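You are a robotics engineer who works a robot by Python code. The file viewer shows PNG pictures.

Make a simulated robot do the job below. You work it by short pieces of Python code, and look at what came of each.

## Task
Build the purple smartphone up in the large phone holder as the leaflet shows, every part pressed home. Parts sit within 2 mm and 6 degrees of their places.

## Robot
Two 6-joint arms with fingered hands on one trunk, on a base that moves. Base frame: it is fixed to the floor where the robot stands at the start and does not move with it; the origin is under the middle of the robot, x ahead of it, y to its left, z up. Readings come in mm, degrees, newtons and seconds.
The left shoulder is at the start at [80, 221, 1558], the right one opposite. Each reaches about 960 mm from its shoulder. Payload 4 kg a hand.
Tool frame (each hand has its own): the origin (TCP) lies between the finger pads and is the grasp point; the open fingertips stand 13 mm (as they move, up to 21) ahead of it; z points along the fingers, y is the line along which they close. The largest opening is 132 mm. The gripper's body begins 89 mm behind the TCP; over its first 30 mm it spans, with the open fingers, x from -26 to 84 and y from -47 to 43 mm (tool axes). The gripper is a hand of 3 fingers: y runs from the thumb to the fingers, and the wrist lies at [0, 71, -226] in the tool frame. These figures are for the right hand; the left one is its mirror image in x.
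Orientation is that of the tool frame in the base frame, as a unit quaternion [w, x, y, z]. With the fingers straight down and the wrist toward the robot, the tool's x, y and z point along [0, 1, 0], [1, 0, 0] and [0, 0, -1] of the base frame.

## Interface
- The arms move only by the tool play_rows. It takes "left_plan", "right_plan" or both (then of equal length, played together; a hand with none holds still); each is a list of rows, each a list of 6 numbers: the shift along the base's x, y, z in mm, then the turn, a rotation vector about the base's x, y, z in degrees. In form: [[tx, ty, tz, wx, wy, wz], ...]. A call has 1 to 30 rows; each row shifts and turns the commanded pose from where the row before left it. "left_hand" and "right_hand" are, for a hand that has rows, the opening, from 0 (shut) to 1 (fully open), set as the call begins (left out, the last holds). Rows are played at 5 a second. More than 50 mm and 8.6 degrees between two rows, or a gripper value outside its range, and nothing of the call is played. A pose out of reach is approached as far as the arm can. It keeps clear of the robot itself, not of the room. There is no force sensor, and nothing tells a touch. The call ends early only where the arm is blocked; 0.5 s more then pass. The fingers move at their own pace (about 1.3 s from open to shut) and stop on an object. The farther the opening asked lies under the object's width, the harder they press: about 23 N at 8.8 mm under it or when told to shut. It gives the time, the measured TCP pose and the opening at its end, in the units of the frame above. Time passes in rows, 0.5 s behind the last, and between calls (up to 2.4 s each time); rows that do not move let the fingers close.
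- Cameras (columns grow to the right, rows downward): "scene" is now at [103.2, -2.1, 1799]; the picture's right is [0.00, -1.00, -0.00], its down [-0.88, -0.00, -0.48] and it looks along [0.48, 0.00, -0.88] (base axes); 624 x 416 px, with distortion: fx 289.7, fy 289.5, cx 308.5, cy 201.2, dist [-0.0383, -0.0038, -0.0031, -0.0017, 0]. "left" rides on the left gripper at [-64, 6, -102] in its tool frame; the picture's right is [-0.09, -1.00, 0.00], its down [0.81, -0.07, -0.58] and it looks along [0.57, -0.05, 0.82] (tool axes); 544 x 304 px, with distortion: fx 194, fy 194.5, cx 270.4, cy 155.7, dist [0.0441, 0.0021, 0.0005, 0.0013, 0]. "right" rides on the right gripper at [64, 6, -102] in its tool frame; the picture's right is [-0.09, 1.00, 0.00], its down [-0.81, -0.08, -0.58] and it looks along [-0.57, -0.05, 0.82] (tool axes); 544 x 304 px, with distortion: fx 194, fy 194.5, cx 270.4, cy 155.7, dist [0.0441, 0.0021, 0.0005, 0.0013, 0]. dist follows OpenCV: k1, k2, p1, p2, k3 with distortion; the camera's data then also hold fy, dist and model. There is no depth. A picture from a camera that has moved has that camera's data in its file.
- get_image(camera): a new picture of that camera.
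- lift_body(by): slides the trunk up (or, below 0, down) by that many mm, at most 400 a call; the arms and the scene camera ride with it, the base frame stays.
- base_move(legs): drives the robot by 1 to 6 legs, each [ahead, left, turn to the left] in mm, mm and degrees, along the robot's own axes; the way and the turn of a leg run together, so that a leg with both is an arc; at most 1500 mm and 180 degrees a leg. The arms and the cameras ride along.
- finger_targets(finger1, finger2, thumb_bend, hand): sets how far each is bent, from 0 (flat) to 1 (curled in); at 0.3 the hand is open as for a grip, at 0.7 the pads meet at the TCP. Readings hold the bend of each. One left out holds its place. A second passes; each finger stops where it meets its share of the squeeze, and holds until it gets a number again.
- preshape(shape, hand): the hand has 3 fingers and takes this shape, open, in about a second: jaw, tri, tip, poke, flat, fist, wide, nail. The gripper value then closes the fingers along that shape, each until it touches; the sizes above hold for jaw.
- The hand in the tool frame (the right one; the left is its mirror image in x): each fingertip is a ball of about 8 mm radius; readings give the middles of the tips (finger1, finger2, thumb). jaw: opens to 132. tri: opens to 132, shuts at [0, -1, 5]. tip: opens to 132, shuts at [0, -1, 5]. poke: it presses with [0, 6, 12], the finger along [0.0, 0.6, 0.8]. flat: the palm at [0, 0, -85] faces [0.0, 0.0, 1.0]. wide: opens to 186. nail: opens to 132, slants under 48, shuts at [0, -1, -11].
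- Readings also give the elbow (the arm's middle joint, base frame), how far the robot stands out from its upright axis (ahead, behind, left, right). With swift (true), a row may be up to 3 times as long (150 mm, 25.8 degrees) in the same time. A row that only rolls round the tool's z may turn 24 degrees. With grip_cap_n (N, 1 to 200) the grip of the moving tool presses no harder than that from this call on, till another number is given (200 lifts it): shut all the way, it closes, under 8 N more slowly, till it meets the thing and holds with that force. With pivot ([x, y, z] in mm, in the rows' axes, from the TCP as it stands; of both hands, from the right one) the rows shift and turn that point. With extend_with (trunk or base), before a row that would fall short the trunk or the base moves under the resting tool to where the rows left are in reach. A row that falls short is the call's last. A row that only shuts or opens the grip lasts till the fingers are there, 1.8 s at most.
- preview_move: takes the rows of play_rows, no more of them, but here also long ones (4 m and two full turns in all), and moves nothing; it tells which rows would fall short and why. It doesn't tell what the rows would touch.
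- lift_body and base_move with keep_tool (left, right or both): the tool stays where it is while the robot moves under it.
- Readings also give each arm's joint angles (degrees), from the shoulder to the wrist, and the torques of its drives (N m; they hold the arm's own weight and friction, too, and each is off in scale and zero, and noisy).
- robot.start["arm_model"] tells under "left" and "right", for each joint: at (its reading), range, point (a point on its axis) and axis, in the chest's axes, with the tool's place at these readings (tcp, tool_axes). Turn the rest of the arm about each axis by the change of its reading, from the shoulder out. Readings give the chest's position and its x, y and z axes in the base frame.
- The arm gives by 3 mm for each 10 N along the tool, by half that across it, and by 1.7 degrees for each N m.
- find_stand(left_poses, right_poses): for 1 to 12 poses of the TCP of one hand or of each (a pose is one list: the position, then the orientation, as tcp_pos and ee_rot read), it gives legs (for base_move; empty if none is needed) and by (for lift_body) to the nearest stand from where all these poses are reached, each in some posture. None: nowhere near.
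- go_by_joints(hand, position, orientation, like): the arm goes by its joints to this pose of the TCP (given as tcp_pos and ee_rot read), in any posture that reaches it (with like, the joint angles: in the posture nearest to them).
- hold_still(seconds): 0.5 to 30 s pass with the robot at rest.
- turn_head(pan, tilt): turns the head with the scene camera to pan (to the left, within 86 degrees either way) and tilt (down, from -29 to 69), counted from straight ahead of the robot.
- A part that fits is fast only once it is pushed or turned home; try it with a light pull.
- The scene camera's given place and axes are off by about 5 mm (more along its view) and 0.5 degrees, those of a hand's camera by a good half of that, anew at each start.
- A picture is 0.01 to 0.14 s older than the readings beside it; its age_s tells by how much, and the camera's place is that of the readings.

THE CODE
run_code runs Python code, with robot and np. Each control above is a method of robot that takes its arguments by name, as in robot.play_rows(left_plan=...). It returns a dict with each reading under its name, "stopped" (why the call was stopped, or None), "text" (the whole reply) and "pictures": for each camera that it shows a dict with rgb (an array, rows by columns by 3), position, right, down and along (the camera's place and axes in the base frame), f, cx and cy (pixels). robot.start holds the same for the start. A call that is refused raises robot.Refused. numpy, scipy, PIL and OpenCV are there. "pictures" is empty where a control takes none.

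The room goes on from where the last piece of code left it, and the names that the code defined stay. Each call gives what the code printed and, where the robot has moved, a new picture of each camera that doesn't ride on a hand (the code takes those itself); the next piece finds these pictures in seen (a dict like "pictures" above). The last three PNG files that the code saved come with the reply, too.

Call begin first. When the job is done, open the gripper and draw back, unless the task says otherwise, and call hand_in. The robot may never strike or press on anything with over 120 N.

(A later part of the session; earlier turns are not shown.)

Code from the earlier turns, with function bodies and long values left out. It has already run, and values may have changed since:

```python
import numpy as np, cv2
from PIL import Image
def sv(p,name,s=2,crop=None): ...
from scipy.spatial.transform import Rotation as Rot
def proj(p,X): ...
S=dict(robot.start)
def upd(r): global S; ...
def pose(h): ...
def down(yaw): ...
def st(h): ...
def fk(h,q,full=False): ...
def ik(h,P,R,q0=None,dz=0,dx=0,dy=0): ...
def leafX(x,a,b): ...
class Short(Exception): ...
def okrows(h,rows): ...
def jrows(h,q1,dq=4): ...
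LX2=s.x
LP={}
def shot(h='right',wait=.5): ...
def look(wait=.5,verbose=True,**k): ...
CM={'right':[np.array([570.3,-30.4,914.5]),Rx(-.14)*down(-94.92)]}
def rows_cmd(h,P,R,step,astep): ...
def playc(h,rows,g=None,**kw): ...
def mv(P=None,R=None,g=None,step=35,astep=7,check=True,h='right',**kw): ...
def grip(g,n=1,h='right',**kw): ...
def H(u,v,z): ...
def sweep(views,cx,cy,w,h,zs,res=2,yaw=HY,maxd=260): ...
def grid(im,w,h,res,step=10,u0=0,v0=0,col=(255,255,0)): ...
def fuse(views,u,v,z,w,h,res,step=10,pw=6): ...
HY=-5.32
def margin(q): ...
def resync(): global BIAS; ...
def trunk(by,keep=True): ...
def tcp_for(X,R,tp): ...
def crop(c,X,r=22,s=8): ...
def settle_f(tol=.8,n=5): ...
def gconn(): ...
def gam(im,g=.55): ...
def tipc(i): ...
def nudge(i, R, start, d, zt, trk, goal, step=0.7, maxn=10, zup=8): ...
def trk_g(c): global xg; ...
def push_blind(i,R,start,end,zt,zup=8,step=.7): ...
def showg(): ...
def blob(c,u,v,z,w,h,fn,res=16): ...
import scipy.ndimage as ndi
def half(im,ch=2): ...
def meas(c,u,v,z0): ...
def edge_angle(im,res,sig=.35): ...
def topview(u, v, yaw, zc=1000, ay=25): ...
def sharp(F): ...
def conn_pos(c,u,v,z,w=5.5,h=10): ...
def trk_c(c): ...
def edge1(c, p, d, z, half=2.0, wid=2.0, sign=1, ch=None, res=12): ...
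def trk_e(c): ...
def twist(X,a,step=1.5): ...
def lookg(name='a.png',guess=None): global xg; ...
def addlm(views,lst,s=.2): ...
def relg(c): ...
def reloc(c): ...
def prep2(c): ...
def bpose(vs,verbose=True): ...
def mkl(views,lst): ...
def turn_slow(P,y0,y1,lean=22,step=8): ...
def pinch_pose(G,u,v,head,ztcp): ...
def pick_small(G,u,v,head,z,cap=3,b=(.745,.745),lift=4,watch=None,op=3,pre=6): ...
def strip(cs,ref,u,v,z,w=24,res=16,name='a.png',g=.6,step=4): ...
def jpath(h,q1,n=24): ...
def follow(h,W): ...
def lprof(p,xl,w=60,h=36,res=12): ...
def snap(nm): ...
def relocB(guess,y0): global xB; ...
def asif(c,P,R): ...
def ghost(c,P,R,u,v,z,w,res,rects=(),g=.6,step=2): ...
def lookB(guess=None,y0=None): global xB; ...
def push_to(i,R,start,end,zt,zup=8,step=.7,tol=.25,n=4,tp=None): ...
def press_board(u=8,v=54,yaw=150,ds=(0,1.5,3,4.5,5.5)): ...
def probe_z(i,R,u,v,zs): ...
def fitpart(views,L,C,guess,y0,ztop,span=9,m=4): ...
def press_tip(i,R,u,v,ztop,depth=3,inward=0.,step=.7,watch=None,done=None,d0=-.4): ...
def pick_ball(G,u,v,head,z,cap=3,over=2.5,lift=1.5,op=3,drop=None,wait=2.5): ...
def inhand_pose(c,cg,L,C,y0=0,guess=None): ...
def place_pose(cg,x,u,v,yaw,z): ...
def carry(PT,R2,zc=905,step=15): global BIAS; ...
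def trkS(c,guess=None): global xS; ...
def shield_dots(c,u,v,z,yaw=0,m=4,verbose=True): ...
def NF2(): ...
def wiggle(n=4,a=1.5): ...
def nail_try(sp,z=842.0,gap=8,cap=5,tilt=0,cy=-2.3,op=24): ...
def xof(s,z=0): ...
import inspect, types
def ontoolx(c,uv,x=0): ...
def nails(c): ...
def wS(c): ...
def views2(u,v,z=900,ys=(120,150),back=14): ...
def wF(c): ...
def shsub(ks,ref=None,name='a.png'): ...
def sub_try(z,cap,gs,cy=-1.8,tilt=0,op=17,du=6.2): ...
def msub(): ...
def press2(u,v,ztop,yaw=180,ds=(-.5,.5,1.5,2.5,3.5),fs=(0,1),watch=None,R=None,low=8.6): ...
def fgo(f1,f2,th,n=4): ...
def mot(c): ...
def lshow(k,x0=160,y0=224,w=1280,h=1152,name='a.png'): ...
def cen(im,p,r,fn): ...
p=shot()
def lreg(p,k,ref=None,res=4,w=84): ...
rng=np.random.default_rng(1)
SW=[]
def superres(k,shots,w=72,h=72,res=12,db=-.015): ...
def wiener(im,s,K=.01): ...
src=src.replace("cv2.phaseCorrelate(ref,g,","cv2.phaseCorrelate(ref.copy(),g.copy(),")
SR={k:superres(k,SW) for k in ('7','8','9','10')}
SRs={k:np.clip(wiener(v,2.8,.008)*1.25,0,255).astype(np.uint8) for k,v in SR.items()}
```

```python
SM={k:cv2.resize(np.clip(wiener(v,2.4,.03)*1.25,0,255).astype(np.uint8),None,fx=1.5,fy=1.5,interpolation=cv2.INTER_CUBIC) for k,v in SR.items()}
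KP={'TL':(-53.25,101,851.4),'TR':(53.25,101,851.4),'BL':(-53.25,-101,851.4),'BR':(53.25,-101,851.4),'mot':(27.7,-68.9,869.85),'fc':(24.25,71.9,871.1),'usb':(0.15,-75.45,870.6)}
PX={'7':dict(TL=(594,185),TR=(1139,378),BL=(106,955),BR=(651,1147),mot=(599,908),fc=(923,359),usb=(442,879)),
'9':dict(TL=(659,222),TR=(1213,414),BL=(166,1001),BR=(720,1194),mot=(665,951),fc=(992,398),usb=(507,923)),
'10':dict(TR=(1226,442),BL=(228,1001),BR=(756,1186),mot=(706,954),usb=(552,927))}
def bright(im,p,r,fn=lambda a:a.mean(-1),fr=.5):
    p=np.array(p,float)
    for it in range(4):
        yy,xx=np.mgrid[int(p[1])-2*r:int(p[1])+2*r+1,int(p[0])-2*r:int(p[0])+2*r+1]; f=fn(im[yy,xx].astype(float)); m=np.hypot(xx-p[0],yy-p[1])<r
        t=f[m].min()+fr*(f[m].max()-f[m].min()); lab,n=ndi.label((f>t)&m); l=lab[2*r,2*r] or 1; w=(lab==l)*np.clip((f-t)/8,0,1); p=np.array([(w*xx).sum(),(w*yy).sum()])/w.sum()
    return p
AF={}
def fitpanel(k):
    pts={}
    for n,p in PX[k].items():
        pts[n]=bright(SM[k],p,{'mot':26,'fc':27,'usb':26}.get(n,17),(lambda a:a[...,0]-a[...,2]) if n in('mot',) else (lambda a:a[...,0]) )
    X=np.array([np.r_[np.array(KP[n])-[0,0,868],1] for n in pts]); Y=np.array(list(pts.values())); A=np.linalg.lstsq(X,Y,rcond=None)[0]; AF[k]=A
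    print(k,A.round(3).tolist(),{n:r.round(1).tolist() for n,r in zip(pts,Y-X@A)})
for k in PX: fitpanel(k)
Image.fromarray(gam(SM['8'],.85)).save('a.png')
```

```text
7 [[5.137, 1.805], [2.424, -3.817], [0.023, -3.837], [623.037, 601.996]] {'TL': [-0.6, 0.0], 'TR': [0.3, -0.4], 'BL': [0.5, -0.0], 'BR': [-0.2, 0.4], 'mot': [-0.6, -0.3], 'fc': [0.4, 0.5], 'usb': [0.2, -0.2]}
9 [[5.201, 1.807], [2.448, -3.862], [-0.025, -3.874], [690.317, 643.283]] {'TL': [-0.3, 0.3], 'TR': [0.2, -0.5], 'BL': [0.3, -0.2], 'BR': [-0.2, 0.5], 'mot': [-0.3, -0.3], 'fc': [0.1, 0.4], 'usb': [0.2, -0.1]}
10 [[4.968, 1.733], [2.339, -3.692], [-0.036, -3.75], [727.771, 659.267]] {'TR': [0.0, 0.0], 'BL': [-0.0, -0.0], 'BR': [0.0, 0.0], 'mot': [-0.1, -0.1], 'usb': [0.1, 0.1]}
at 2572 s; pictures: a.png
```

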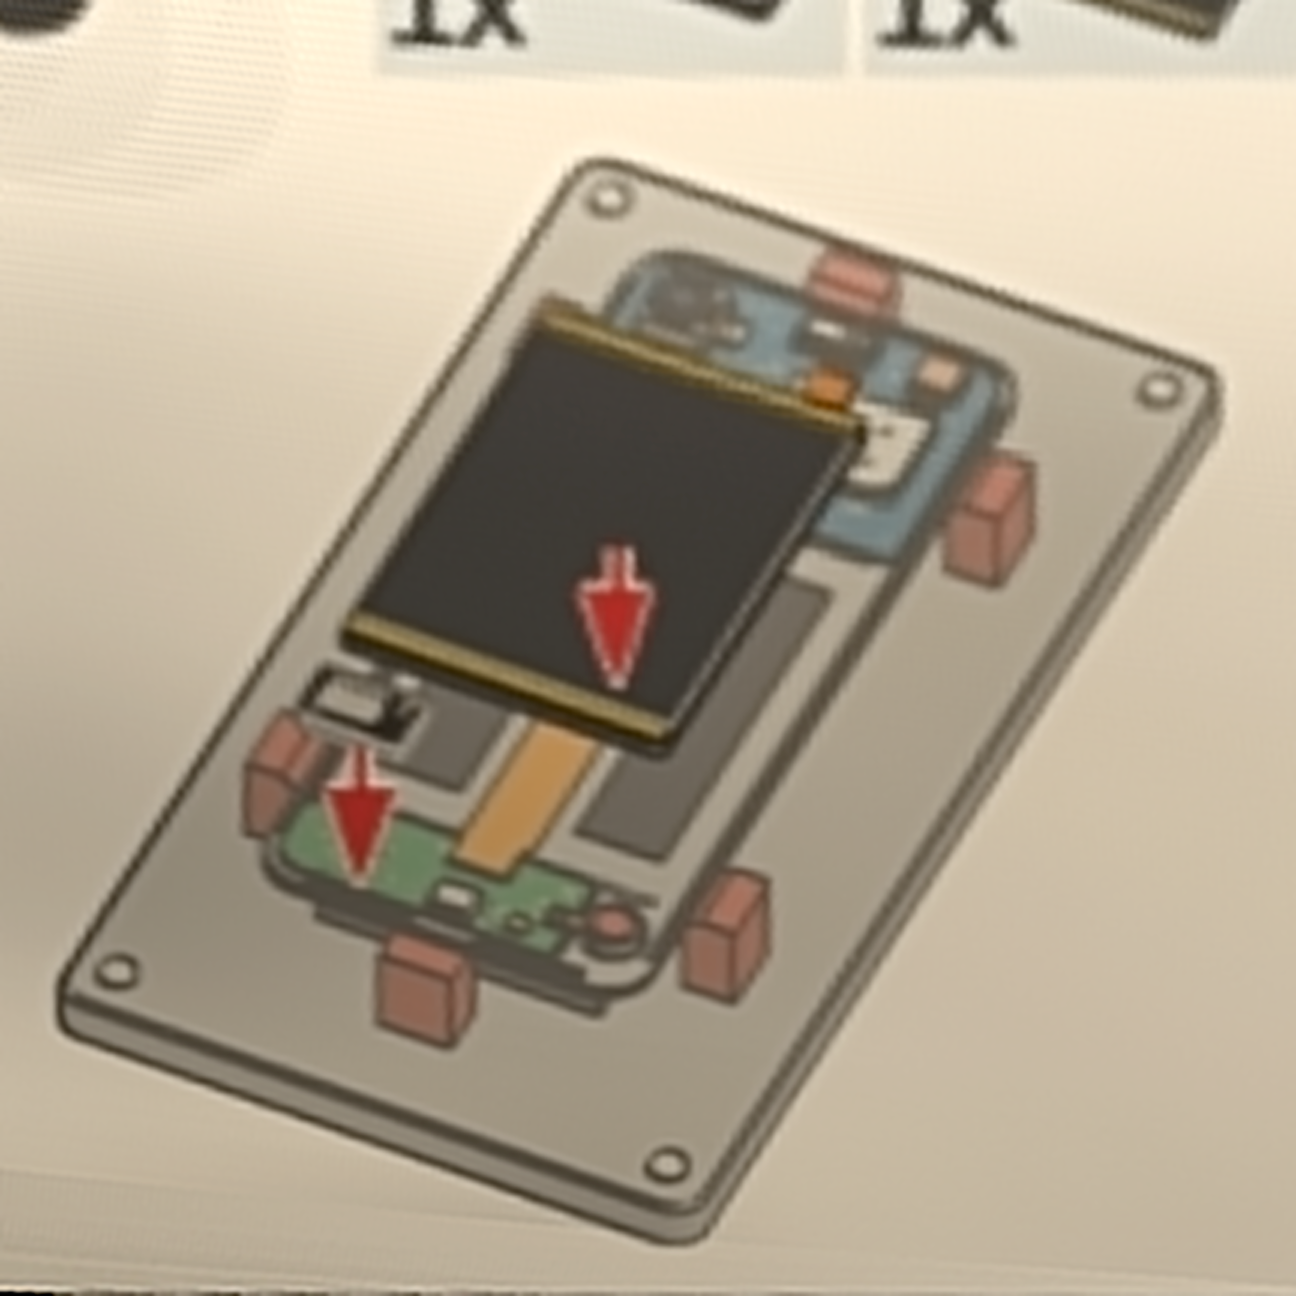

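```python
PX['8']=dict(TL=(608,198),TR=(1159,390),BL=(116,972),BR=(667,1164),mot=(613,923),fc=(940,372),usb=(455,895)); fitpanel('8')
SS={k:cv2.resize(gam(SRs[k],.8),None,fx=1.5,fy=1.5,interpolation=cv2.INTER_CUBIC) for k in SRs}
def ltop(k,u,v,z,w,h,res=10,step=5):
    uu,vv=np.meshgrid((np.arange(int(w*res))+.5)/res-w/2+u,h/2-(np.arange(int(h*res))+.5)/res+v); q=np.stack([uu,vv,uu*0+z-868,uu*0+1],-1)@AF[k]
    return grid(cv2.remap(SS[k],q[...,0].astype(np.float32),q[...,1].astype(np.float32),cv2.INTER_CUBIC),w,h,res,step,u,v)
def lback(k,px,z):
    A=AF[k]; return np.linalg.solve(A[:2].T,np.array(px)-A[3]-(z-868)*A[2]).round(2)
Image.fromarray(np.vstack([ltop('8',0,-66,869,90,36,14),ltop('9',0,-66,871.2,90,36,14)])).save('a.png')
Image.fromarray(np.vstack([ltop('10',0,-66,870.7,90,36,14),ltop('9',0,35,870,90,36,14)])).save('b.png')
for z in (868,900,904,908): print(z,'coax',lback('7',(303,651),z),lback('7',(537,281),z),'flex',lback('7',(465,716),z),lback('7',(706,333),z))
print('arrows',lback('7',(419,634),867),lback('7',(589,692),867),lback('8',(617,688),867),lback('8',(359,882),868),lback('9',(560,934),868),lback('9',(827,557),868),lback('10',(733,692),867))
```

```text
8 [[5.172, 1.807], [2.437, -3.837], [-0.004, -3.865], [638.163, 615.951]] {'TL': [-0.3, 0.3], 'TR': [0.2, -0.7], 'BL': [0.3, -0.3], 'BR': [-0.1, 0.7], 'mot': [-0.2, -0.3], 'fc': [0.2, 0.5], 'usb': [0.0, -0.2]}
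868 coax [-45.98 -34.59] [-46.14  62.28] flex [-13.63 -36.32] [-13.99  63.86]
900 coax [-33.69 -60.94] [-33.85  35.92] flex [ -1.34 -62.67] [-1.7  37.51]
904 coax [-32.15 -64.24] [-32.31  32.63] flex [  0.2  -65.97] [-0.16 34.21]
908 coax [-30.61 -67.53] [-30.77  29.34] flex [  1.74 -69.26] [ 1.38 30.92]
arrows [-29.62 -21.39] [  3.3  -21.02] [  3.5  -16.12] [-17.43 -77.55] [  8.51 -71.3 ] [12.92 28.38] [ 3.88 -6.03]
at 2572 s; pictures: a.png, b.png
```

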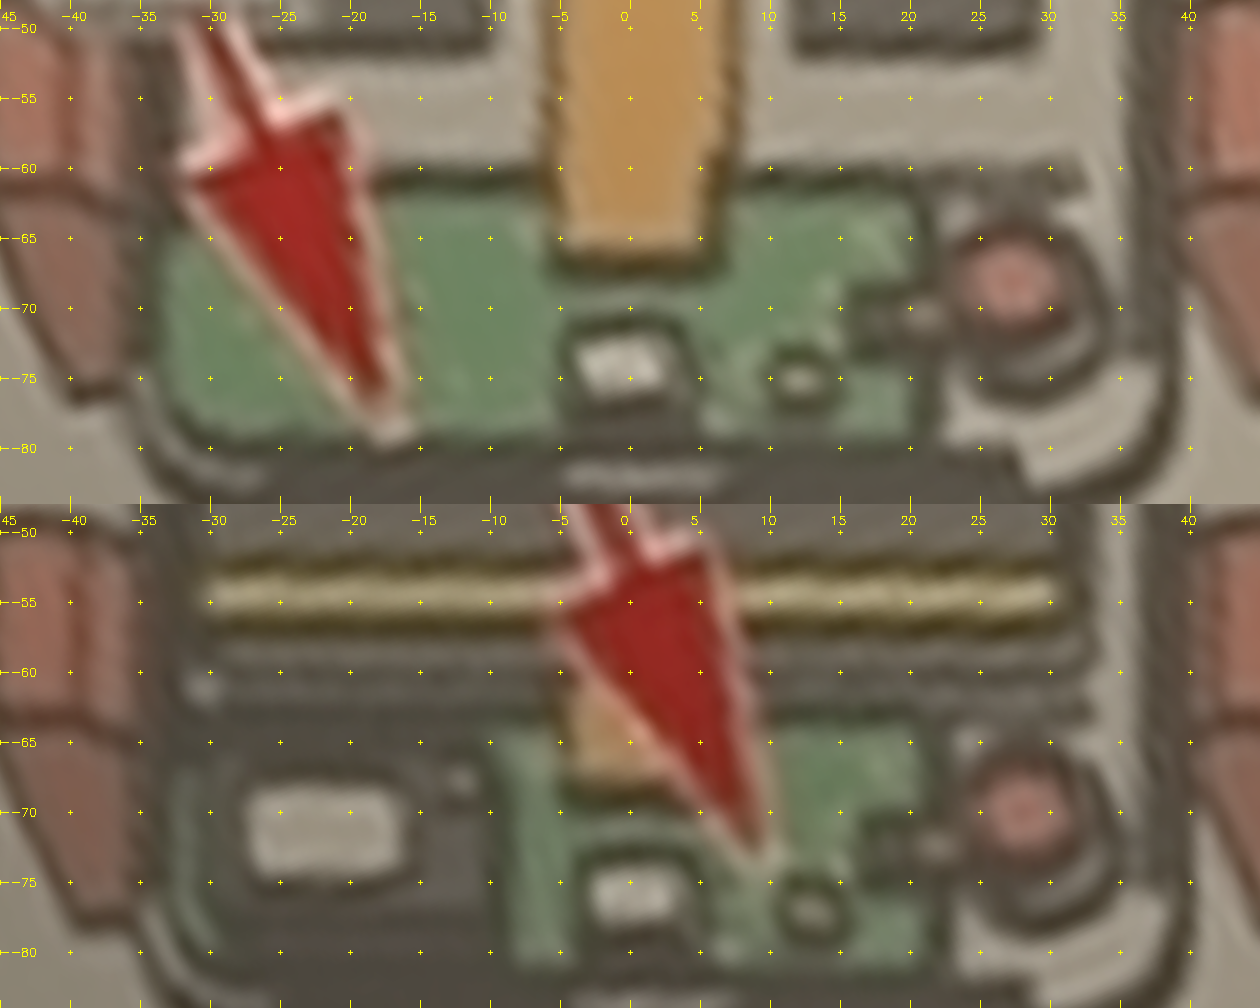

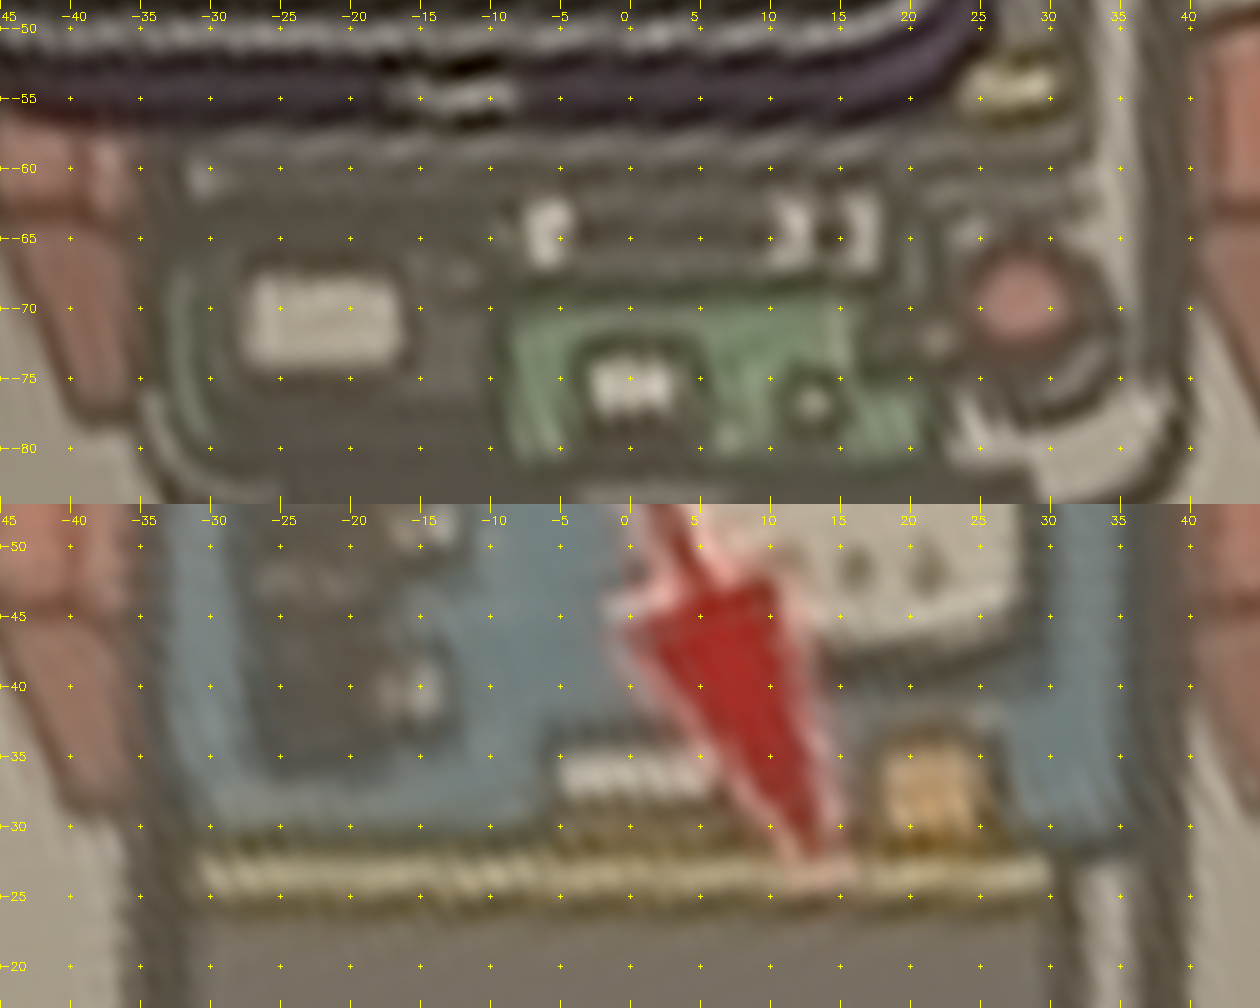

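```python
mv(H(300,40,960),HY+100,step=25,astep=6); trunk(68); upd(robot.preshape(shape='jaw',hand='right')); grip(80/132,2); settle_f()
mv(H(350,20,905),HY+100); c=look(sp=3); BIAS=c['cmd']-c['Pc']; VF=[]
for (u,v,y) in ((357,-15,90),(357,27,90),(357,70,90),(357,70,135),(357,27,170),(357,-15,170),(357,-15,130)):
    try:
        R=down(HY+y); mv(tcp_for(H(u,v,884),R,[22,0,0])+BIAS,R); VF.append(look(verbose=False)); print(y,VF[-1]['nfid'],(VF[-1]['cmd']-VF[-1]['Pc']).round(2))
    except Short as e: print(str(e)[:150])
Image.fromarray(np.hstack([grid(gam(fuse(VF,358,27,z,36,120,11,0),.8),36,120,11,5,358,27) for z in (845,849,853)])).save('a.png'); sv(VF[1],'b.png',2); sv(VF[4],'c.png',2)
```

```text
trunk 1515.6 -> 1579.1 read-cmd [-0.1 -1.2  1.3]
loc {'rTR': 0.18, 'bat5': 0.05, 'lens1': 0.07, 'lens2': 0.06, 'ris3': 0.68, 'ris4': 0.31} {'matRR': (6, 0.0), 'matRT': (8, -0.05)} d [-0.14 -1.13  1.07  0.    0.05 -0.  ] sig [0.18 0.23 0.2  0.1  0.11 0.07]
90 6 [-0.48  1.33 -1.89]
90 6 [ 0.54  0.56 -2.35]
90 5 [-0.58  0.08 -0.68]
135 4 [-0.15  0.49 -0.84]
170 7 [ 1.01  0.59 -1.36]
170 6 [ 1.76  0.77 -1.89]
130 11 [ 1.19  1.61 -1.57]
at 2596 s; pictures: scene, a.png, b.png, c.png
```

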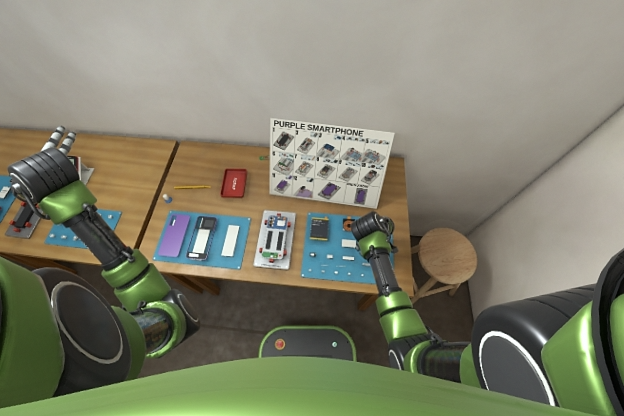

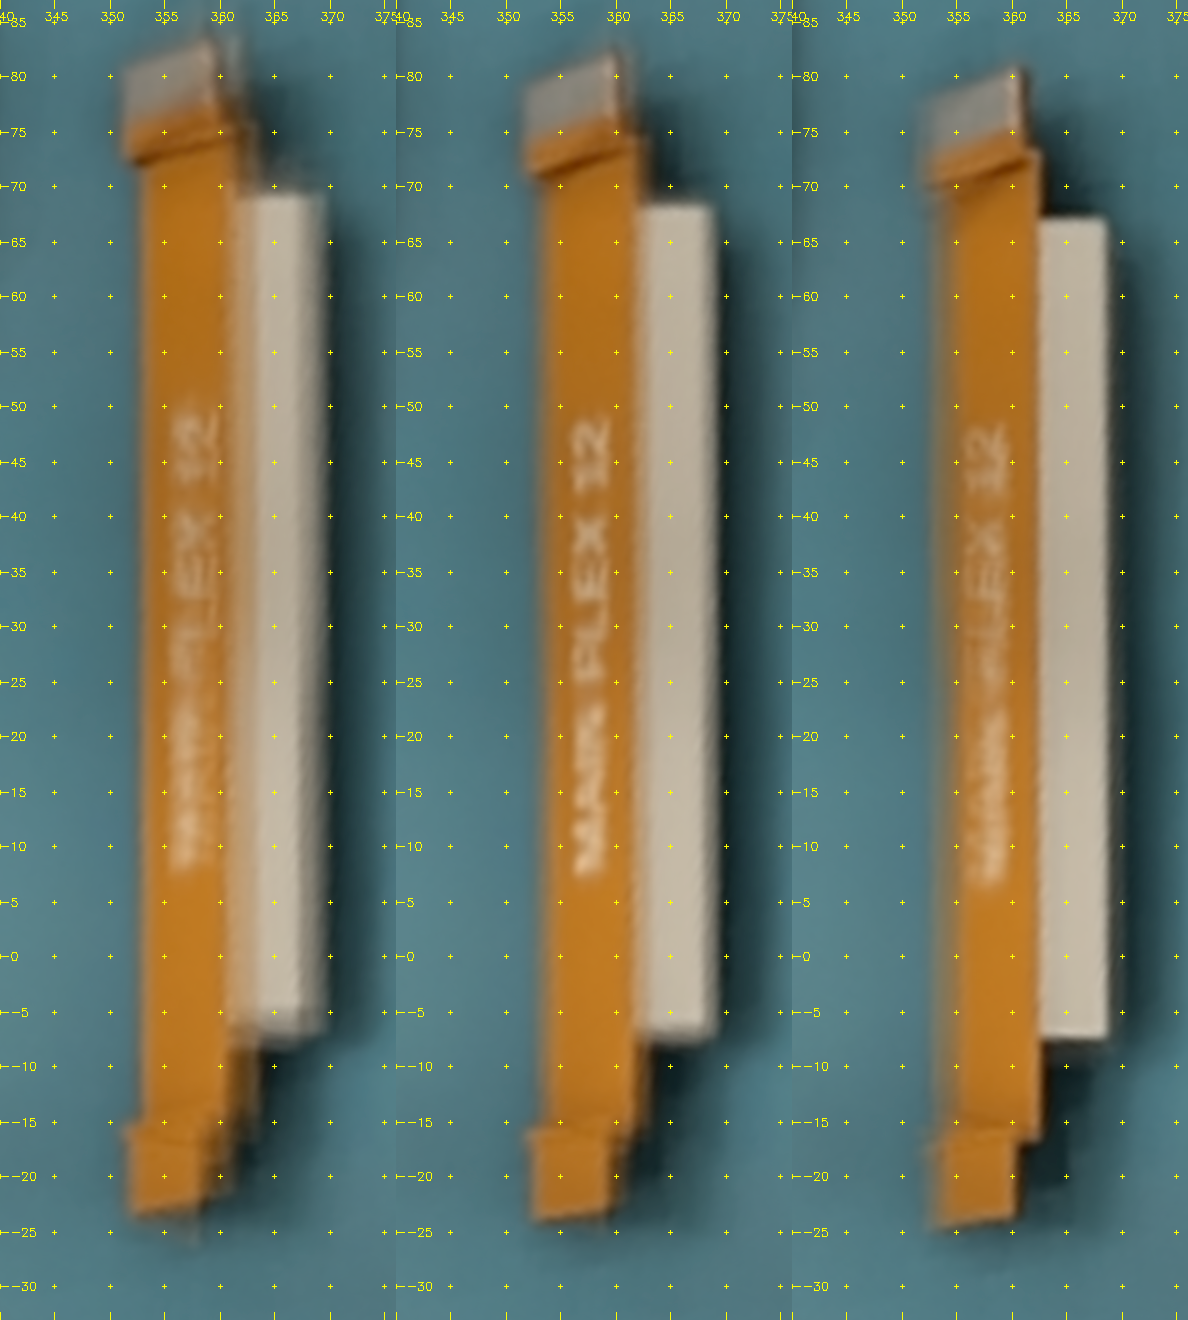

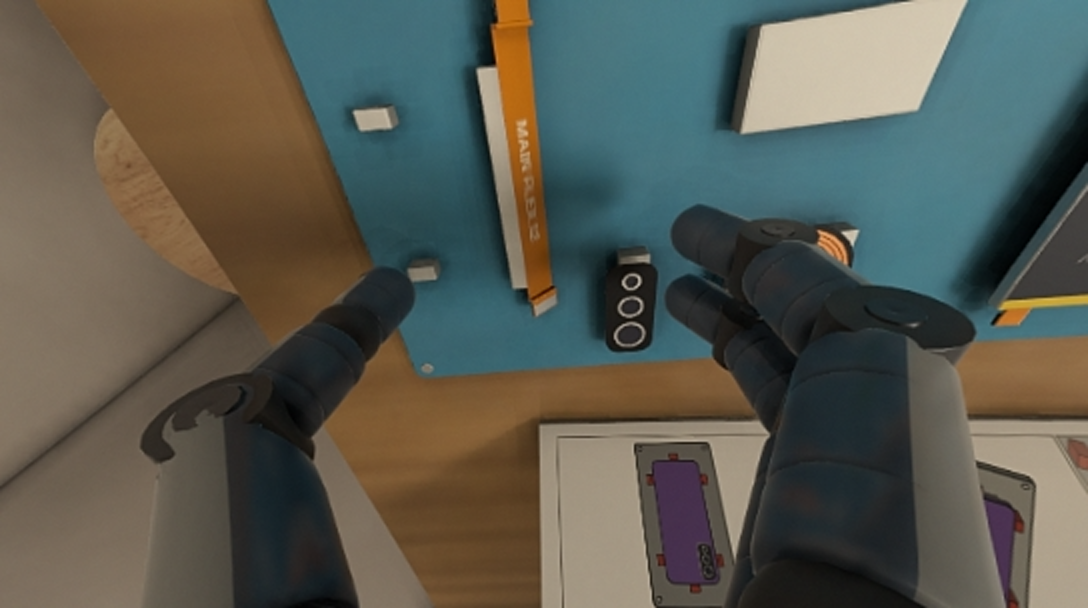

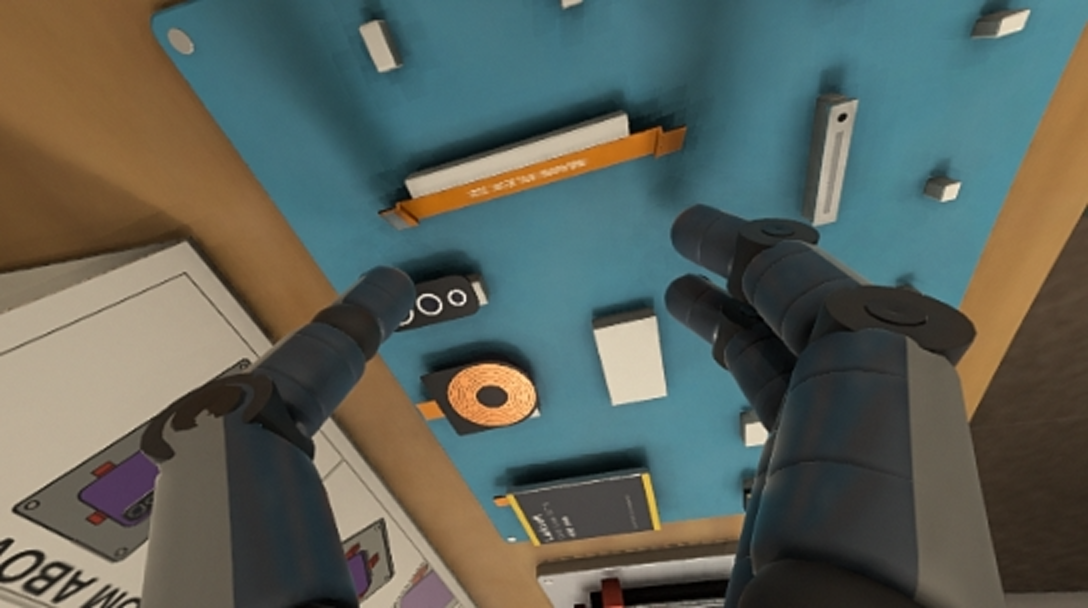

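```python
mv(H(330,-20,905),HY+130); VC=[]
for (u,v,y,z) in ((256,-79,130,876),(256,-79,95,876),(207,-80,95,876),(158,-82,95,876),(158,-82,135,876),(158,-82,175,876),(207,-80,175,876),(256,-79,175,876)):
    try:
        R=down(HY+y); mv(tcp_for(H(u,v,z),R,[30,0,0])+BIAS,R); VC.append(look(verbose=False)); BIAS=VC[-1]['cmd']-VC[-1]['Pc']; print(y,VC[-1]['nfid'],BIAS.round(2))
    except Short as e: print(str(e)[:150])
print('R',sweep(VC,*H(255.8,-78.8,0)[:2],4,4,np.arange(843,849,.1),res=6),'L',sweep(VC,*H(158.4,-81.7,0)[:2],4,4,np.arange(843,849,.1),res=6))
Image.fromarray(np.vstack([grid(gam(fuse(VC,207,-80,845.3,110,14,14,0),.8),110,14,14,5,207,-80)])).save('a.png')
Image.fromarray(np.vstack([np.hstack([gam(crop(c,H(*p,845.3),10,18),.8) for c in cs_]) for p,cs_ in (((254,-78.8),[VC[0],VC[1],VC[7],VC[6]]),((160,-81.7),[VC[3],VC[4],VC[5],VC[6]]))])).save('b.png')
```

```text
130 9 [ 0.15  0.65 -0.87]
95 11 [ 0.07  1.11 -1.53]
95 14 [ 0.33  1.13 -0.97]
95 17 [-0.16  0.29 -1.02]
135 17 [ 0.07  0.75 -1.23]
175 23 [ 0.17  0.91 -1.51]
175 14 [ 0.17  0.52 -1.7 ]
175 9 [-0.26  0.37 -1.7 ]
R (np.float64(846.0000000000007), 5, 0.94) L (np.float64(845.4000000000005), 8, 0.74)
at 2611 s; pictures: scene, a.png, b.png
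```

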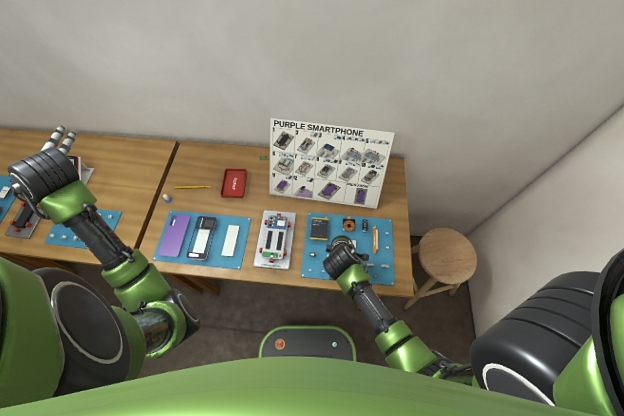

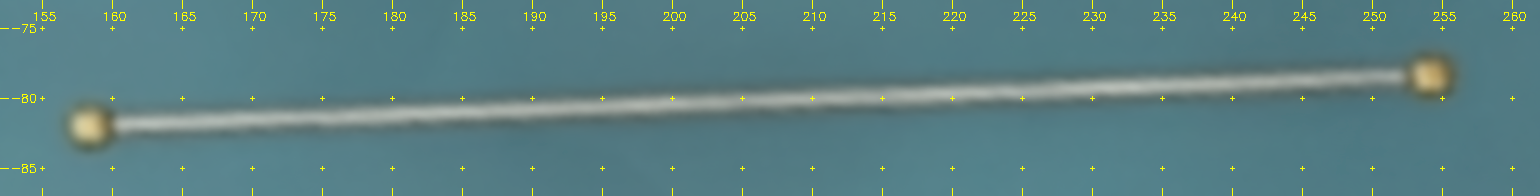

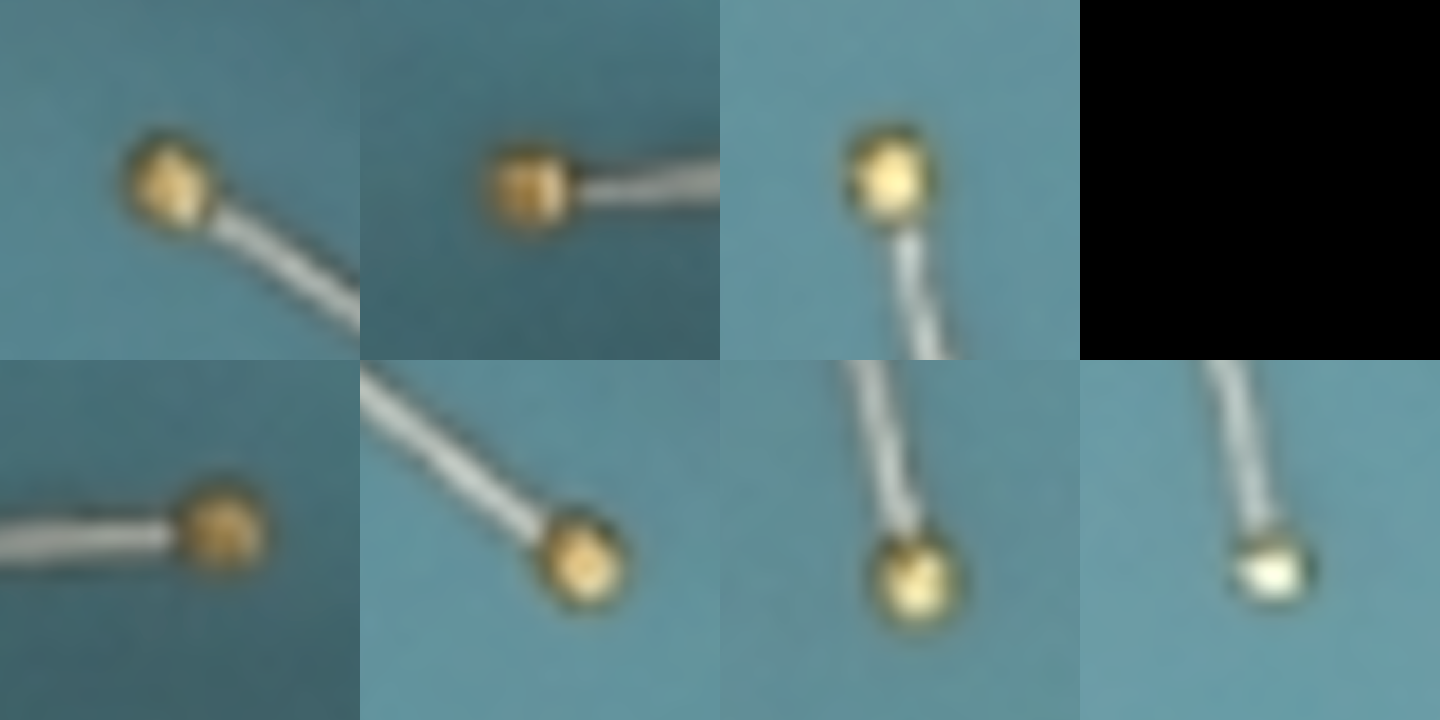

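```python
print('rod',sweep(VC,*H(207,-80.1,0)[:2],40,3,np.arange(843,849,.1),res=6))
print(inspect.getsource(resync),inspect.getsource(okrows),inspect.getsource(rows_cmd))
mv(H(150,-60,960),HY+170); upd(robot.preshape(shape='nail',hand='right')); grip(20/132,2,grip_cap_n=200)
PN=np.array([530,-170,1090.]); mv(PN,down(180)); st('right')
CM['left']=[pose('left')[0].copy(),pose('left')[1]]
a=np.radians(14); RL=Rot.from_matrix(np.array([[0,-np.sin(a),-np.cos(a)],[1,0,0],[0,-np.cos(a),np.sin(a)]]).T)
def left_for(X,d,R=RL): return np.array(X)+[0,d,0]-R.apply([-64,6,-102])
for d in (250,110): print(left_for(PN+[0,0,4],d).round(0),okrows('left',rows_cmd('left',left_for(PN+[0,0,4],d),RL,40,8)))
```

```text
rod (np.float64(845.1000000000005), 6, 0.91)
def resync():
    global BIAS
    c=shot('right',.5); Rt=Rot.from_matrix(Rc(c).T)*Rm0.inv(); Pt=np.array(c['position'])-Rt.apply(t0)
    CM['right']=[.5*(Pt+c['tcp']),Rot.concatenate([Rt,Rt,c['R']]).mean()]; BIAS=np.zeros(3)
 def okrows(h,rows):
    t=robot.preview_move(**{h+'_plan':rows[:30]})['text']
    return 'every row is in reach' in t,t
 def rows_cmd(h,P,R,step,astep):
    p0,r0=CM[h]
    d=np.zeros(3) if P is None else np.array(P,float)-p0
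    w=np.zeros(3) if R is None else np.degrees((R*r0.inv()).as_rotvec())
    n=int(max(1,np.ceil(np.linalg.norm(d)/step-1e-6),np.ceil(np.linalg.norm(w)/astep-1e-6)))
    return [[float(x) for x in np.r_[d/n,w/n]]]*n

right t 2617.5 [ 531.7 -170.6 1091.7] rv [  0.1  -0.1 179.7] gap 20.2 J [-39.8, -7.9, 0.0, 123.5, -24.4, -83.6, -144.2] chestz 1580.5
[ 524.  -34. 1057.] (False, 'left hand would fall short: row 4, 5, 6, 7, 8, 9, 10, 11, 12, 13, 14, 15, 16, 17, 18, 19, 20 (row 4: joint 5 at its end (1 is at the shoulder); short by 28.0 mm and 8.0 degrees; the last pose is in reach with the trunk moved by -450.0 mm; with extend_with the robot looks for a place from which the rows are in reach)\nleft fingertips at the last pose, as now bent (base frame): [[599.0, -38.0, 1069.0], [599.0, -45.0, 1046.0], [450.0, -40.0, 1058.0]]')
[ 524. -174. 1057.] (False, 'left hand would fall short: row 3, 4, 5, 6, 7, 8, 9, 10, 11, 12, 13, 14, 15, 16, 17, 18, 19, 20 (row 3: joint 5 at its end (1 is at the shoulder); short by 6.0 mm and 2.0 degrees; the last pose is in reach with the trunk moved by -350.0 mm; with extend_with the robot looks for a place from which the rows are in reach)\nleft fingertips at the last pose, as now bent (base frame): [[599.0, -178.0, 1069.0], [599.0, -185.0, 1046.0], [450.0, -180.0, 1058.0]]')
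at 2618 s; pictures: scene
```

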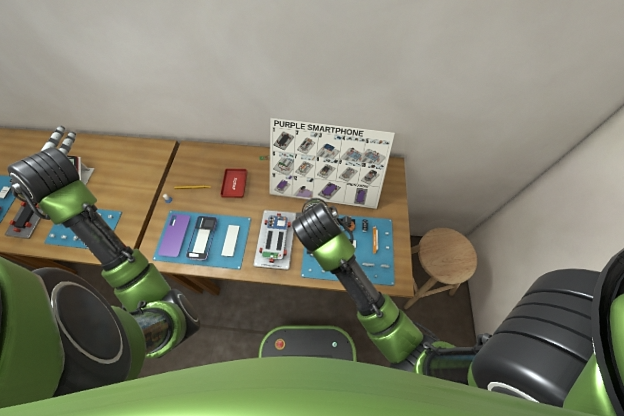

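```python
def pair(Pn,az,dip,d=100,off=8):
    z=np.array([np.cos(np.radians(az))*np.cos(np.radians(dip)),np.sin(np.radians(az))*np.cos(np.radians(dip)),-np.sin(np.radians(dip))]); y=np.array([-np.sin(np.radians(az)),np.cos(np.radians(az)),0]); x=np.cross(y,z)
    RR=Rot.from_matrix(np.array([x,y,z]).T); o=np.radians(off); zl=x*np.cos(o)-z*np.sin(o); xl=z*np.cos(o)+x*np.sin(o); RL=Rot.from_matrix(np.array([xl,np.cross(zl,xl),zl]).T)
    return RR,np.array(Pn)+RR.apply([0,0,-5])-x*d-RL.apply([-64,6,-102]),RL
print(pair([550,-100,1150],0,0)[0].as_matrix().round(2))
res=[]
for Pn in [(x,y,z) for x in (520,620,700) for y in (-150,-50) for z in (1060,1160)]:
  for az in (0,30,60):
    for dip in (0,15):
        RR,PL,RL=pair(Pn,az,dip); qr,er=ik('right',np.array(Pn,float),RR,[-30,20,0,70,-70,-85,-10]); 
        if er>1: continue
        ql,el=ik('left',PL,RL,[0,20,0,70,40,-75,80])
        if el<1: res.append((round(min(margin(qr),margin(ql)),1),Pn,az,dip,qr.round(0).tolist(),ql.round(0).tolist()))
res.sort(key=lambda r:-r[0]); print(len(res)); [print(r) for r in res[:5]]; print(robot.start['arm_model']['left']['range'],robot.start['arm_model']['right']['range'])
```

```text
[[ 0.  0.  1.]
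 [ 0.  1.  0.]
 [-1.  0.  0.]]
4
(np.float64(9.4), (700, -150, 1060), 0, 0, [-48.0, 6.0, 0.0, 64.0, -90.0, -88.0, 20.0], [-27.0, 45.0, 0.0, 40.0, 146.0, 109.0, 110.0])
(np.float64(7.4), (700, -50, 1060), 0, 0, [-57.0, 22.0, 0.0, 41.0, -87.0, -96.0, 27.0], [-19.0, 35.0, 0.0, 58.0, 142.0, 110.0, 98.0])
(np.float64(-2.1), (700, -50, 1060), 30, 15, [-46.0, 0.0, 0.0, 81.0, -82.0, -56.0, -7.0], [-11.0, 53.0, 0.0, 20.0, -19.0, -114.0, -59.0])
(np.float64(-8.0), (700, -50, 1060), 0, 15, [-56.0, 17.0, 0.0, 60.0, -77.0, -94.0, 5.0], [-17.0, 56.0, 0.0, 14.0, 147.0, 102.0, 101.0])
[[-107.0, 107.0], [-66.0, 124.0], [0.0, 0.0], [2.0, 147.0], [-164.0, 164.0], [-115.0, 115.0], [-172.0, 172.0]] [[-107.0, 107.0], [-66.0, 124.0], [0.0, 0.0], [2.0, 147.0], [-164.0, 164.0], [-115.0, 115.0], [-172.0, 172.0]]
at 2618 s; pictures: none, as the robot has not moved
```

```python
import time as _t
def pair2(Pn,RR,roll,d=100,off=6):
    x,y,z=RR.as_matrix().T; z2=Rot.from_rotvec(x*np.radians(roll)).apply(z); o=np.radians(off); zl=x*np.cos(o)-z2*np.sin(o); xl=z2*np.cos(o)+x*np.sin(o); RL=Rot.from_matrix(np.array([xl,np.cross(zl,xl),zl]).T)
    return np.array(Pn)+RR.apply([0,0,-5])-x*d-RL.apply([-64,6,-102]),RL
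t_=_t.time(); res=[]; n=0
print(fk('right',np.array(S['right_joint angles']))[0])
while _t.time()-t_<50:
    q=np.array([rng.uniform(-70,-10),rng.uniform(-10,50),0,rng.uniform(50,130),rng.uniform(-140,140),rng.uniform(-100,60),rng.uniform(-150,150)]); P_,R_=fk('right',q)[:2]
    if not(450<P_[0]<720 and -220<P_[1]<50 and 1100<P_[2]<1400): continue
    if R_.apply([1,0,0])[1]>-.2: continue
    roll=rng.uniform(-45,45); PL,RL=pair2(P_,R_,roll); n+=1
    ql,el=ik('left',PL,RL,[20,20,0,90,rng.uniform(-90,90),-70,rng.uniform(-90,90)])
    if el<1: res.append((round(min(margin(q),margin(ql)),1),P_.round(0).tolist(),round(roll),q.round(0).tolist(),ql.round(0).tolist(),R_))
res.sort(key=lambda r:-r[0]); print(n,len(res)); [print(r[:5],r[5].as_matrix().round(2).T.tolist()) for r in res[:6]]
```

```text
[ 526.57449721 -168.75166605 1092.25519482]
Traceback (most recent call last):
  File "code298", line 10, in <module>
    if R_.apply([1,0,0])[1]>-.2: continue
       ^^^^^^^^
AttributeError: 'numpy.ndarray' object has no attribute 'apply'
at 2618 s; pictures: none, as the robot has not moved
```

```python
t_=_t.time(); res=[]; n=0
while _t.time()-t_<45:
    q=np.array([rng.uniform(-70,-10),rng.uniform(-10,50),0,rng.uniform(50,130),rng.uniform(-140,140),rng.uniform(-100,60),rng.uniform(-150,150)]); P_,R_=fk('right',q)[:2]; R_=Rot.from_matrix(R_)
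    if not(450<P_[0]<720 and -220<P_[1]<50 and 1100<P_[2]<1400): continue
    if R_.apply([1,0,0])[1]>-.2: continue
    roll=rng.uniform(-45,45); PL,RL=pair2(P_,R_,roll); n+=1
    ql,el=ik('left',PL,RL,[20,20,0,90,rng.uniform(-90,90),-70,rng.uniform(-90,90)])
    if el<1: res.append((round(min(margin(q),margin(ql)),1),P_.round(0).tolist(),round(roll),q.round(0).tolist(),ql.round(0).tolist(),R_))
res.sort(key=lambda r:-r[0]); print(n,len(res)); [print(r[:5],r[5].as_matrix().round(2).T.tolist()) for r in res[:6]]
```

```text
459 166
(np.float64(75.6), [584.0, -10.0, 1304.0], 28, [-31.0, -8.0, 0.0, 129.0, 70.0, -48.0, 83.0], [16.0, -27.0, 0.0, 120.0, 88.0, -42.0, -89.0]) [[0.7, -0.26, 0.66], [0.36, -0.68, -0.65], [0.61, 0.69, -0.38]]
(np.float64(67.9), [686.0, -94.0, 1316.0], 37, [-34.0, -8.0, 0.0, 124.0, 37.0, -15.0, 96.0], [6.0, 6.0, 0.0, 91.0, 96.0, -61.0, -104.0]) [[0.3, -0.59, 0.75], [0.03, -0.78, -0.63], [0.95, 0.21, -0.21]]
(np.float64(63.9), [599.0, -49.0, 1272.0], 0, [-16.0, -7.0, 0.0, 108.0, -59.0, 57.0, -94.0], [2.0, -26.0, 0.0, 141.0, 22.0, -72.0, -16.0]) [[0.97, -0.24, -0.06], [-0.09, -0.12, -0.99], [0.23, 0.96, -0.14]]
(np.float64(60.6), [625.0, -74.0, 1114.0], 40, [-14.0, -8.0, 0.0, 94.0, -64.0, 48.0, -92.0], [-5.0, -16.0, 0.0, 122.0, 5.0, -75.0, -36.0]) [[0.85, -0.42, -0.33], [-0.45, -0.23, -0.87], [0.29, 0.88, -0.38]]
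(np.float64(57.8), [677.0, -61.0, 1258.0], -3, [-27.0, -0.0, 0.0, 123.0, 45.0, -53.0, 100.0], [1.0, -2.0, 0.0, 80.0, -65.0, 63.0, 101.0]) [[0.7, -0.25, 0.67], [0.11, -0.88, -0.46], [0.7, 0.4, -0.59]]
(np.float64(55.0), [633.0, -121.0, 1112.0], -17, [-14.0, -3.0, 0.0, 111.0, 57.0, -64.0, 117.0], [-11.0, -14.0, 0.0, 81.0, 107.0, -53.0, -45.0]) [[0.93, -0.35, 0.07], [-0.27, -0.82, -0.5], [0.24, 0.45, -0.86]]
at 2618 s; pictures: none, as the robot has not moved
```

```python
_,Pn,roll,qr,ql,RR=res[0]; Pn=np.array(Pn); LPARK=(pose('left')[0].copy(),pose('left')[1],np.array(S['left_joint angles']))
def gbj(h,P,R,like=None):
    q=R.as_quat(); k={} if like is None else {'like':[float(x) for x in like]}
    upd(robot.go_by_joints(hand=h,position=[float(x) for x in P],orientation=[float(q[3]),float(q[0]),float(q[1]),float(q[2])],**k)); CM[h]=[np.array(P,float),R]; st(h)
try: mv([560,-170,1180],down(170))
except Short as e: print(str(e)[:200])
gbj('right',Pn,RR,qr)
CM['left']=[pose('left')[0].copy(),pose('left')[1]]; grip(0.1,2,h='left')
PL,RL=pair2(Pn,RR,roll,d=190); gbj('left',PL,RL,ql); p=shot('left'); sv(p,'a.png',2)
```

```text
Traceback (most recent call last):
  File "code300", line 7, in <module>
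    gbj('right',Pn,RR,qr)
    ~~~^^^^^^^^^^^^^^^^^^
  File "code300", line 4, in gbj
    upd(robot.go_by_joints(hand=h,position=[float(x) for x in P],orientation=[float(q[3]),float(q[0]),float(q[1]),float(q[2])],**k)); CM[h]=[np.array(P,float),R]; st(h)
        ~~~~~~~~~~~~~~~~~~^^^^^^^^^^^^^^^^^^^^^^^^^^^^^^^^^^^^^^^^^^^^^^^^^^^^^^^^^^^^^^^^^^^^^^^^^^^^^^^^^^^^^^^^^^^^^^^^^^^^^^^^^
Refused: it found no way there; nothing moved
at 2619 s; pictures: scene
```

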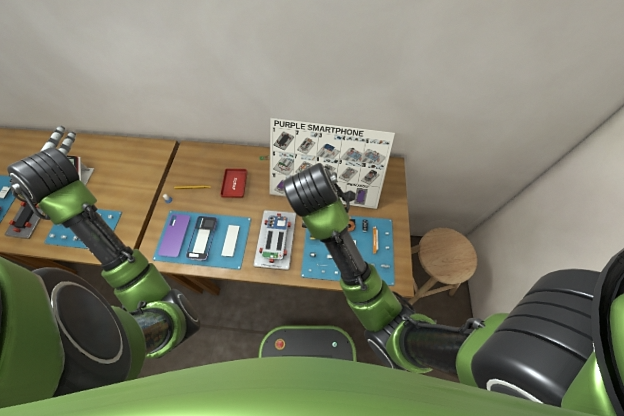

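```python
q0=np.array(S['right_joint angles']); l0=np.array(S['left_joint angles']); print(q0,l0); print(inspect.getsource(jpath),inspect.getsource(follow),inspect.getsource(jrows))
r2=sorted(res,key=lambda r:-(min(r[0],25)*4-np.abs(np.array(r[3])-q0)[4:].sum()*.6-np.abs(np.array(r[4])-l0)[4:].sum()*.4))
for r in r2[:6]: print(r[:5],r[5].as_matrix().round(2).T.tolist())
```

```text
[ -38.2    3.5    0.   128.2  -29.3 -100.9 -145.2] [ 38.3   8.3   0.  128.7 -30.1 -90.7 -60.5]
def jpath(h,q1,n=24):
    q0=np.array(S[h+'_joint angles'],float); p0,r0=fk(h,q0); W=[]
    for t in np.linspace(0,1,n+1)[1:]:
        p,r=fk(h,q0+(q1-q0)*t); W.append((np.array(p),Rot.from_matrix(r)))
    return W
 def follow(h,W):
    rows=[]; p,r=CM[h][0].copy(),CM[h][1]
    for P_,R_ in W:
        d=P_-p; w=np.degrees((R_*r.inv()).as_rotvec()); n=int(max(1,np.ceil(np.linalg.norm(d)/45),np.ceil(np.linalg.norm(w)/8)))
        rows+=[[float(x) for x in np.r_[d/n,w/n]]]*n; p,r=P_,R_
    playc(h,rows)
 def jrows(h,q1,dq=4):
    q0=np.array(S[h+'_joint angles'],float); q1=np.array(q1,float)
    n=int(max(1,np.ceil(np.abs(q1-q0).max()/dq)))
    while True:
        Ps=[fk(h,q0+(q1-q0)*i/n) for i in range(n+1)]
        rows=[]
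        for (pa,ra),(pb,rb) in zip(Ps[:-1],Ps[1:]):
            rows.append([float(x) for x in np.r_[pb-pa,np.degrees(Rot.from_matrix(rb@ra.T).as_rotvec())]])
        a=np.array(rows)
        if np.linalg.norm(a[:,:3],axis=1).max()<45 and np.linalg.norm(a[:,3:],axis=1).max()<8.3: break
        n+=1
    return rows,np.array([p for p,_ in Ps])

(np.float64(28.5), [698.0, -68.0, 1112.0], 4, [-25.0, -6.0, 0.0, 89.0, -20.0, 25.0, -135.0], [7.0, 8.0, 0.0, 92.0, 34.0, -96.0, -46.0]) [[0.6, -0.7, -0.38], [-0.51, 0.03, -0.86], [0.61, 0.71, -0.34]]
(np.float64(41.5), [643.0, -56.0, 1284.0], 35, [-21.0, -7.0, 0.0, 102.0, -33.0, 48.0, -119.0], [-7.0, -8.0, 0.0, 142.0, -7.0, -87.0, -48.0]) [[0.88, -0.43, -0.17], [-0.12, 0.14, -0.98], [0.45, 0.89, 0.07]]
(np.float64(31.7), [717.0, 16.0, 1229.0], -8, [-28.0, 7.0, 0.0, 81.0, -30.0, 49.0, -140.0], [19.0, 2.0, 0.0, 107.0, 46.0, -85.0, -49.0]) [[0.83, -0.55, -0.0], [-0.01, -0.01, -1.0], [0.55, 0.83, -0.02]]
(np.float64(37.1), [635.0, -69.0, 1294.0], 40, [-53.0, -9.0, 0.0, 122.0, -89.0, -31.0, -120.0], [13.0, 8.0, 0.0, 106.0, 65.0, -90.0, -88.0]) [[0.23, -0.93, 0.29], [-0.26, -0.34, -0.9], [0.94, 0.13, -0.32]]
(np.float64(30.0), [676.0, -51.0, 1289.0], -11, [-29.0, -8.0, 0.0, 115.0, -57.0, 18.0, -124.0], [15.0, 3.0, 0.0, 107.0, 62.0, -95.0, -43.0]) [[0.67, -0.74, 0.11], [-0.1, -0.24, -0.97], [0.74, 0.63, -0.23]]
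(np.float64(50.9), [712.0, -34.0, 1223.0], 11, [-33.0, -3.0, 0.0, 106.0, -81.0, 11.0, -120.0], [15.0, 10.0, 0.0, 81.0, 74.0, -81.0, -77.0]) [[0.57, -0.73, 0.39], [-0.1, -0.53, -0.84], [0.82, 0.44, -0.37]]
at 2619 s; pictures: none, as the robot has not moved
```

```python
_,Pn,roll,qr,ql,RR=r2[5]; Pn=np.array(Pn)
rows,path=jrows('right',qr); print(path.min(0).round(0),path.max(0).round(0),okrows('right',rows)[0])
assert path[:,2].min()>1100 and path[:,0].max()<780
playc('right',rows); st('right'); Pn,RR=pose('right')
CM['left']=[pose('left')[0].copy(),pose('left')[1]]; grip(0.1,2,h='left')
PL,RL=pair2(Pn,RR,roll,d=200); q1,e=ik('left',PL,RL,ql); rows,path=jrows('left',q1); print(e,q1.round(0),path.min(0).round(0),path.max(0).round(0),okrows('left',rows)[0],np.linalg.norm(path-Pn,axis=1).min())
assert path[:,2].min()>1080 and np.linalg.norm(path-Pn,axis=1).min()>90
playc('left',rows); mv(PL,RL,h='left'); st('left'); p=shot('left'); sv(p,'a.png',2)
```

```text
[ 556. -172. 1183.] [ 744.  -36. 1250.] True
right t 2624.9 [ 716.1  -37.3 1216.2] rv [  81.5    2.2 -109.2] gap 20.2 J [-33.2, -2.9, 0.0, 106.1, -83.6, 10.8, -117.7] chestz 1580.5
6.533723802190241e-13 [ 26.   7.   0.  77.  75. -90. -86.] [ 622.   52. 1139.] [ 730.  446. 1315.] True 103.81228147435026
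left t 2635.1 [ 704.4   50.6 1165.3] rv [-66.1 -95.9 -29.7] gap 13.2 J [26.7, 6.0, 0.0, 77.8, 74.9, -90.3, -85.9] chestz 1580.5
at 2636 s; pictures: scene, a.png
```

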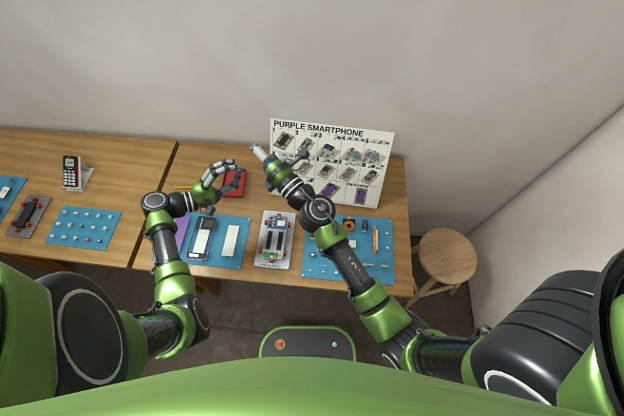

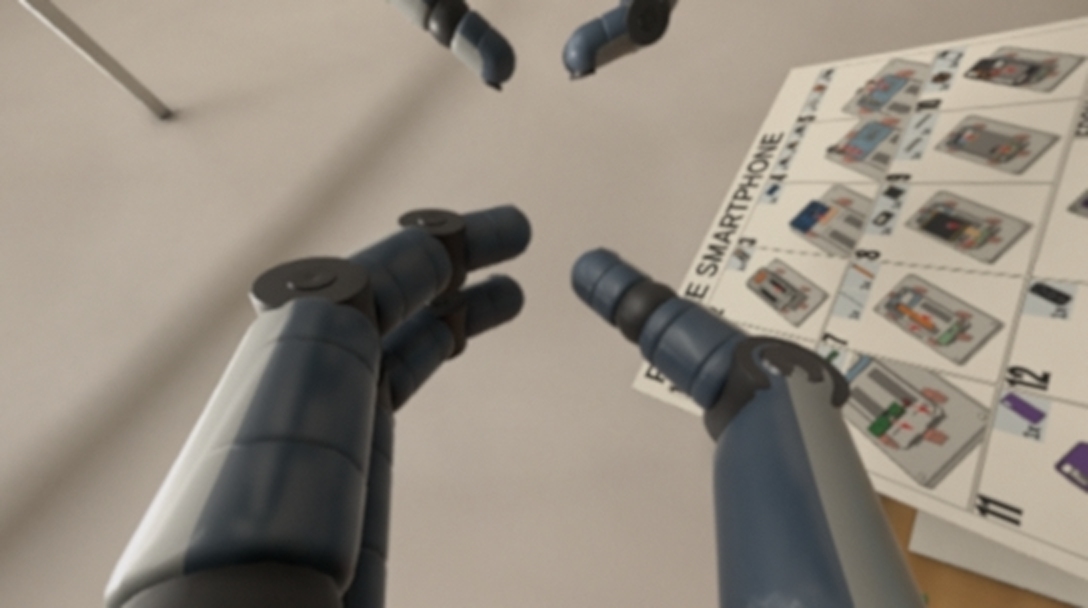

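```python
PL,RL=pair2(Pn,RR,roll,d=80); mv(PL,RL,h='left',step=15); p=shot('left'); sv(p,'a.png',2); NS=[p]
for i in range(14):
    mv(PL+RL.apply(np.r_[rng.uniform(-1.5,1.5,2),0]),RL,h='left',check=False); NS.append(shot('left',0))
print(S['right_fingertips'],S['right_finger_gap'])
```

```text
[[11.8, 17.6, -10.7], [-12.0, 18.5, -11.2], [0.0, -19.5, -12.5]] 20.2
at 2647 s; pictures: scene, a.png
```

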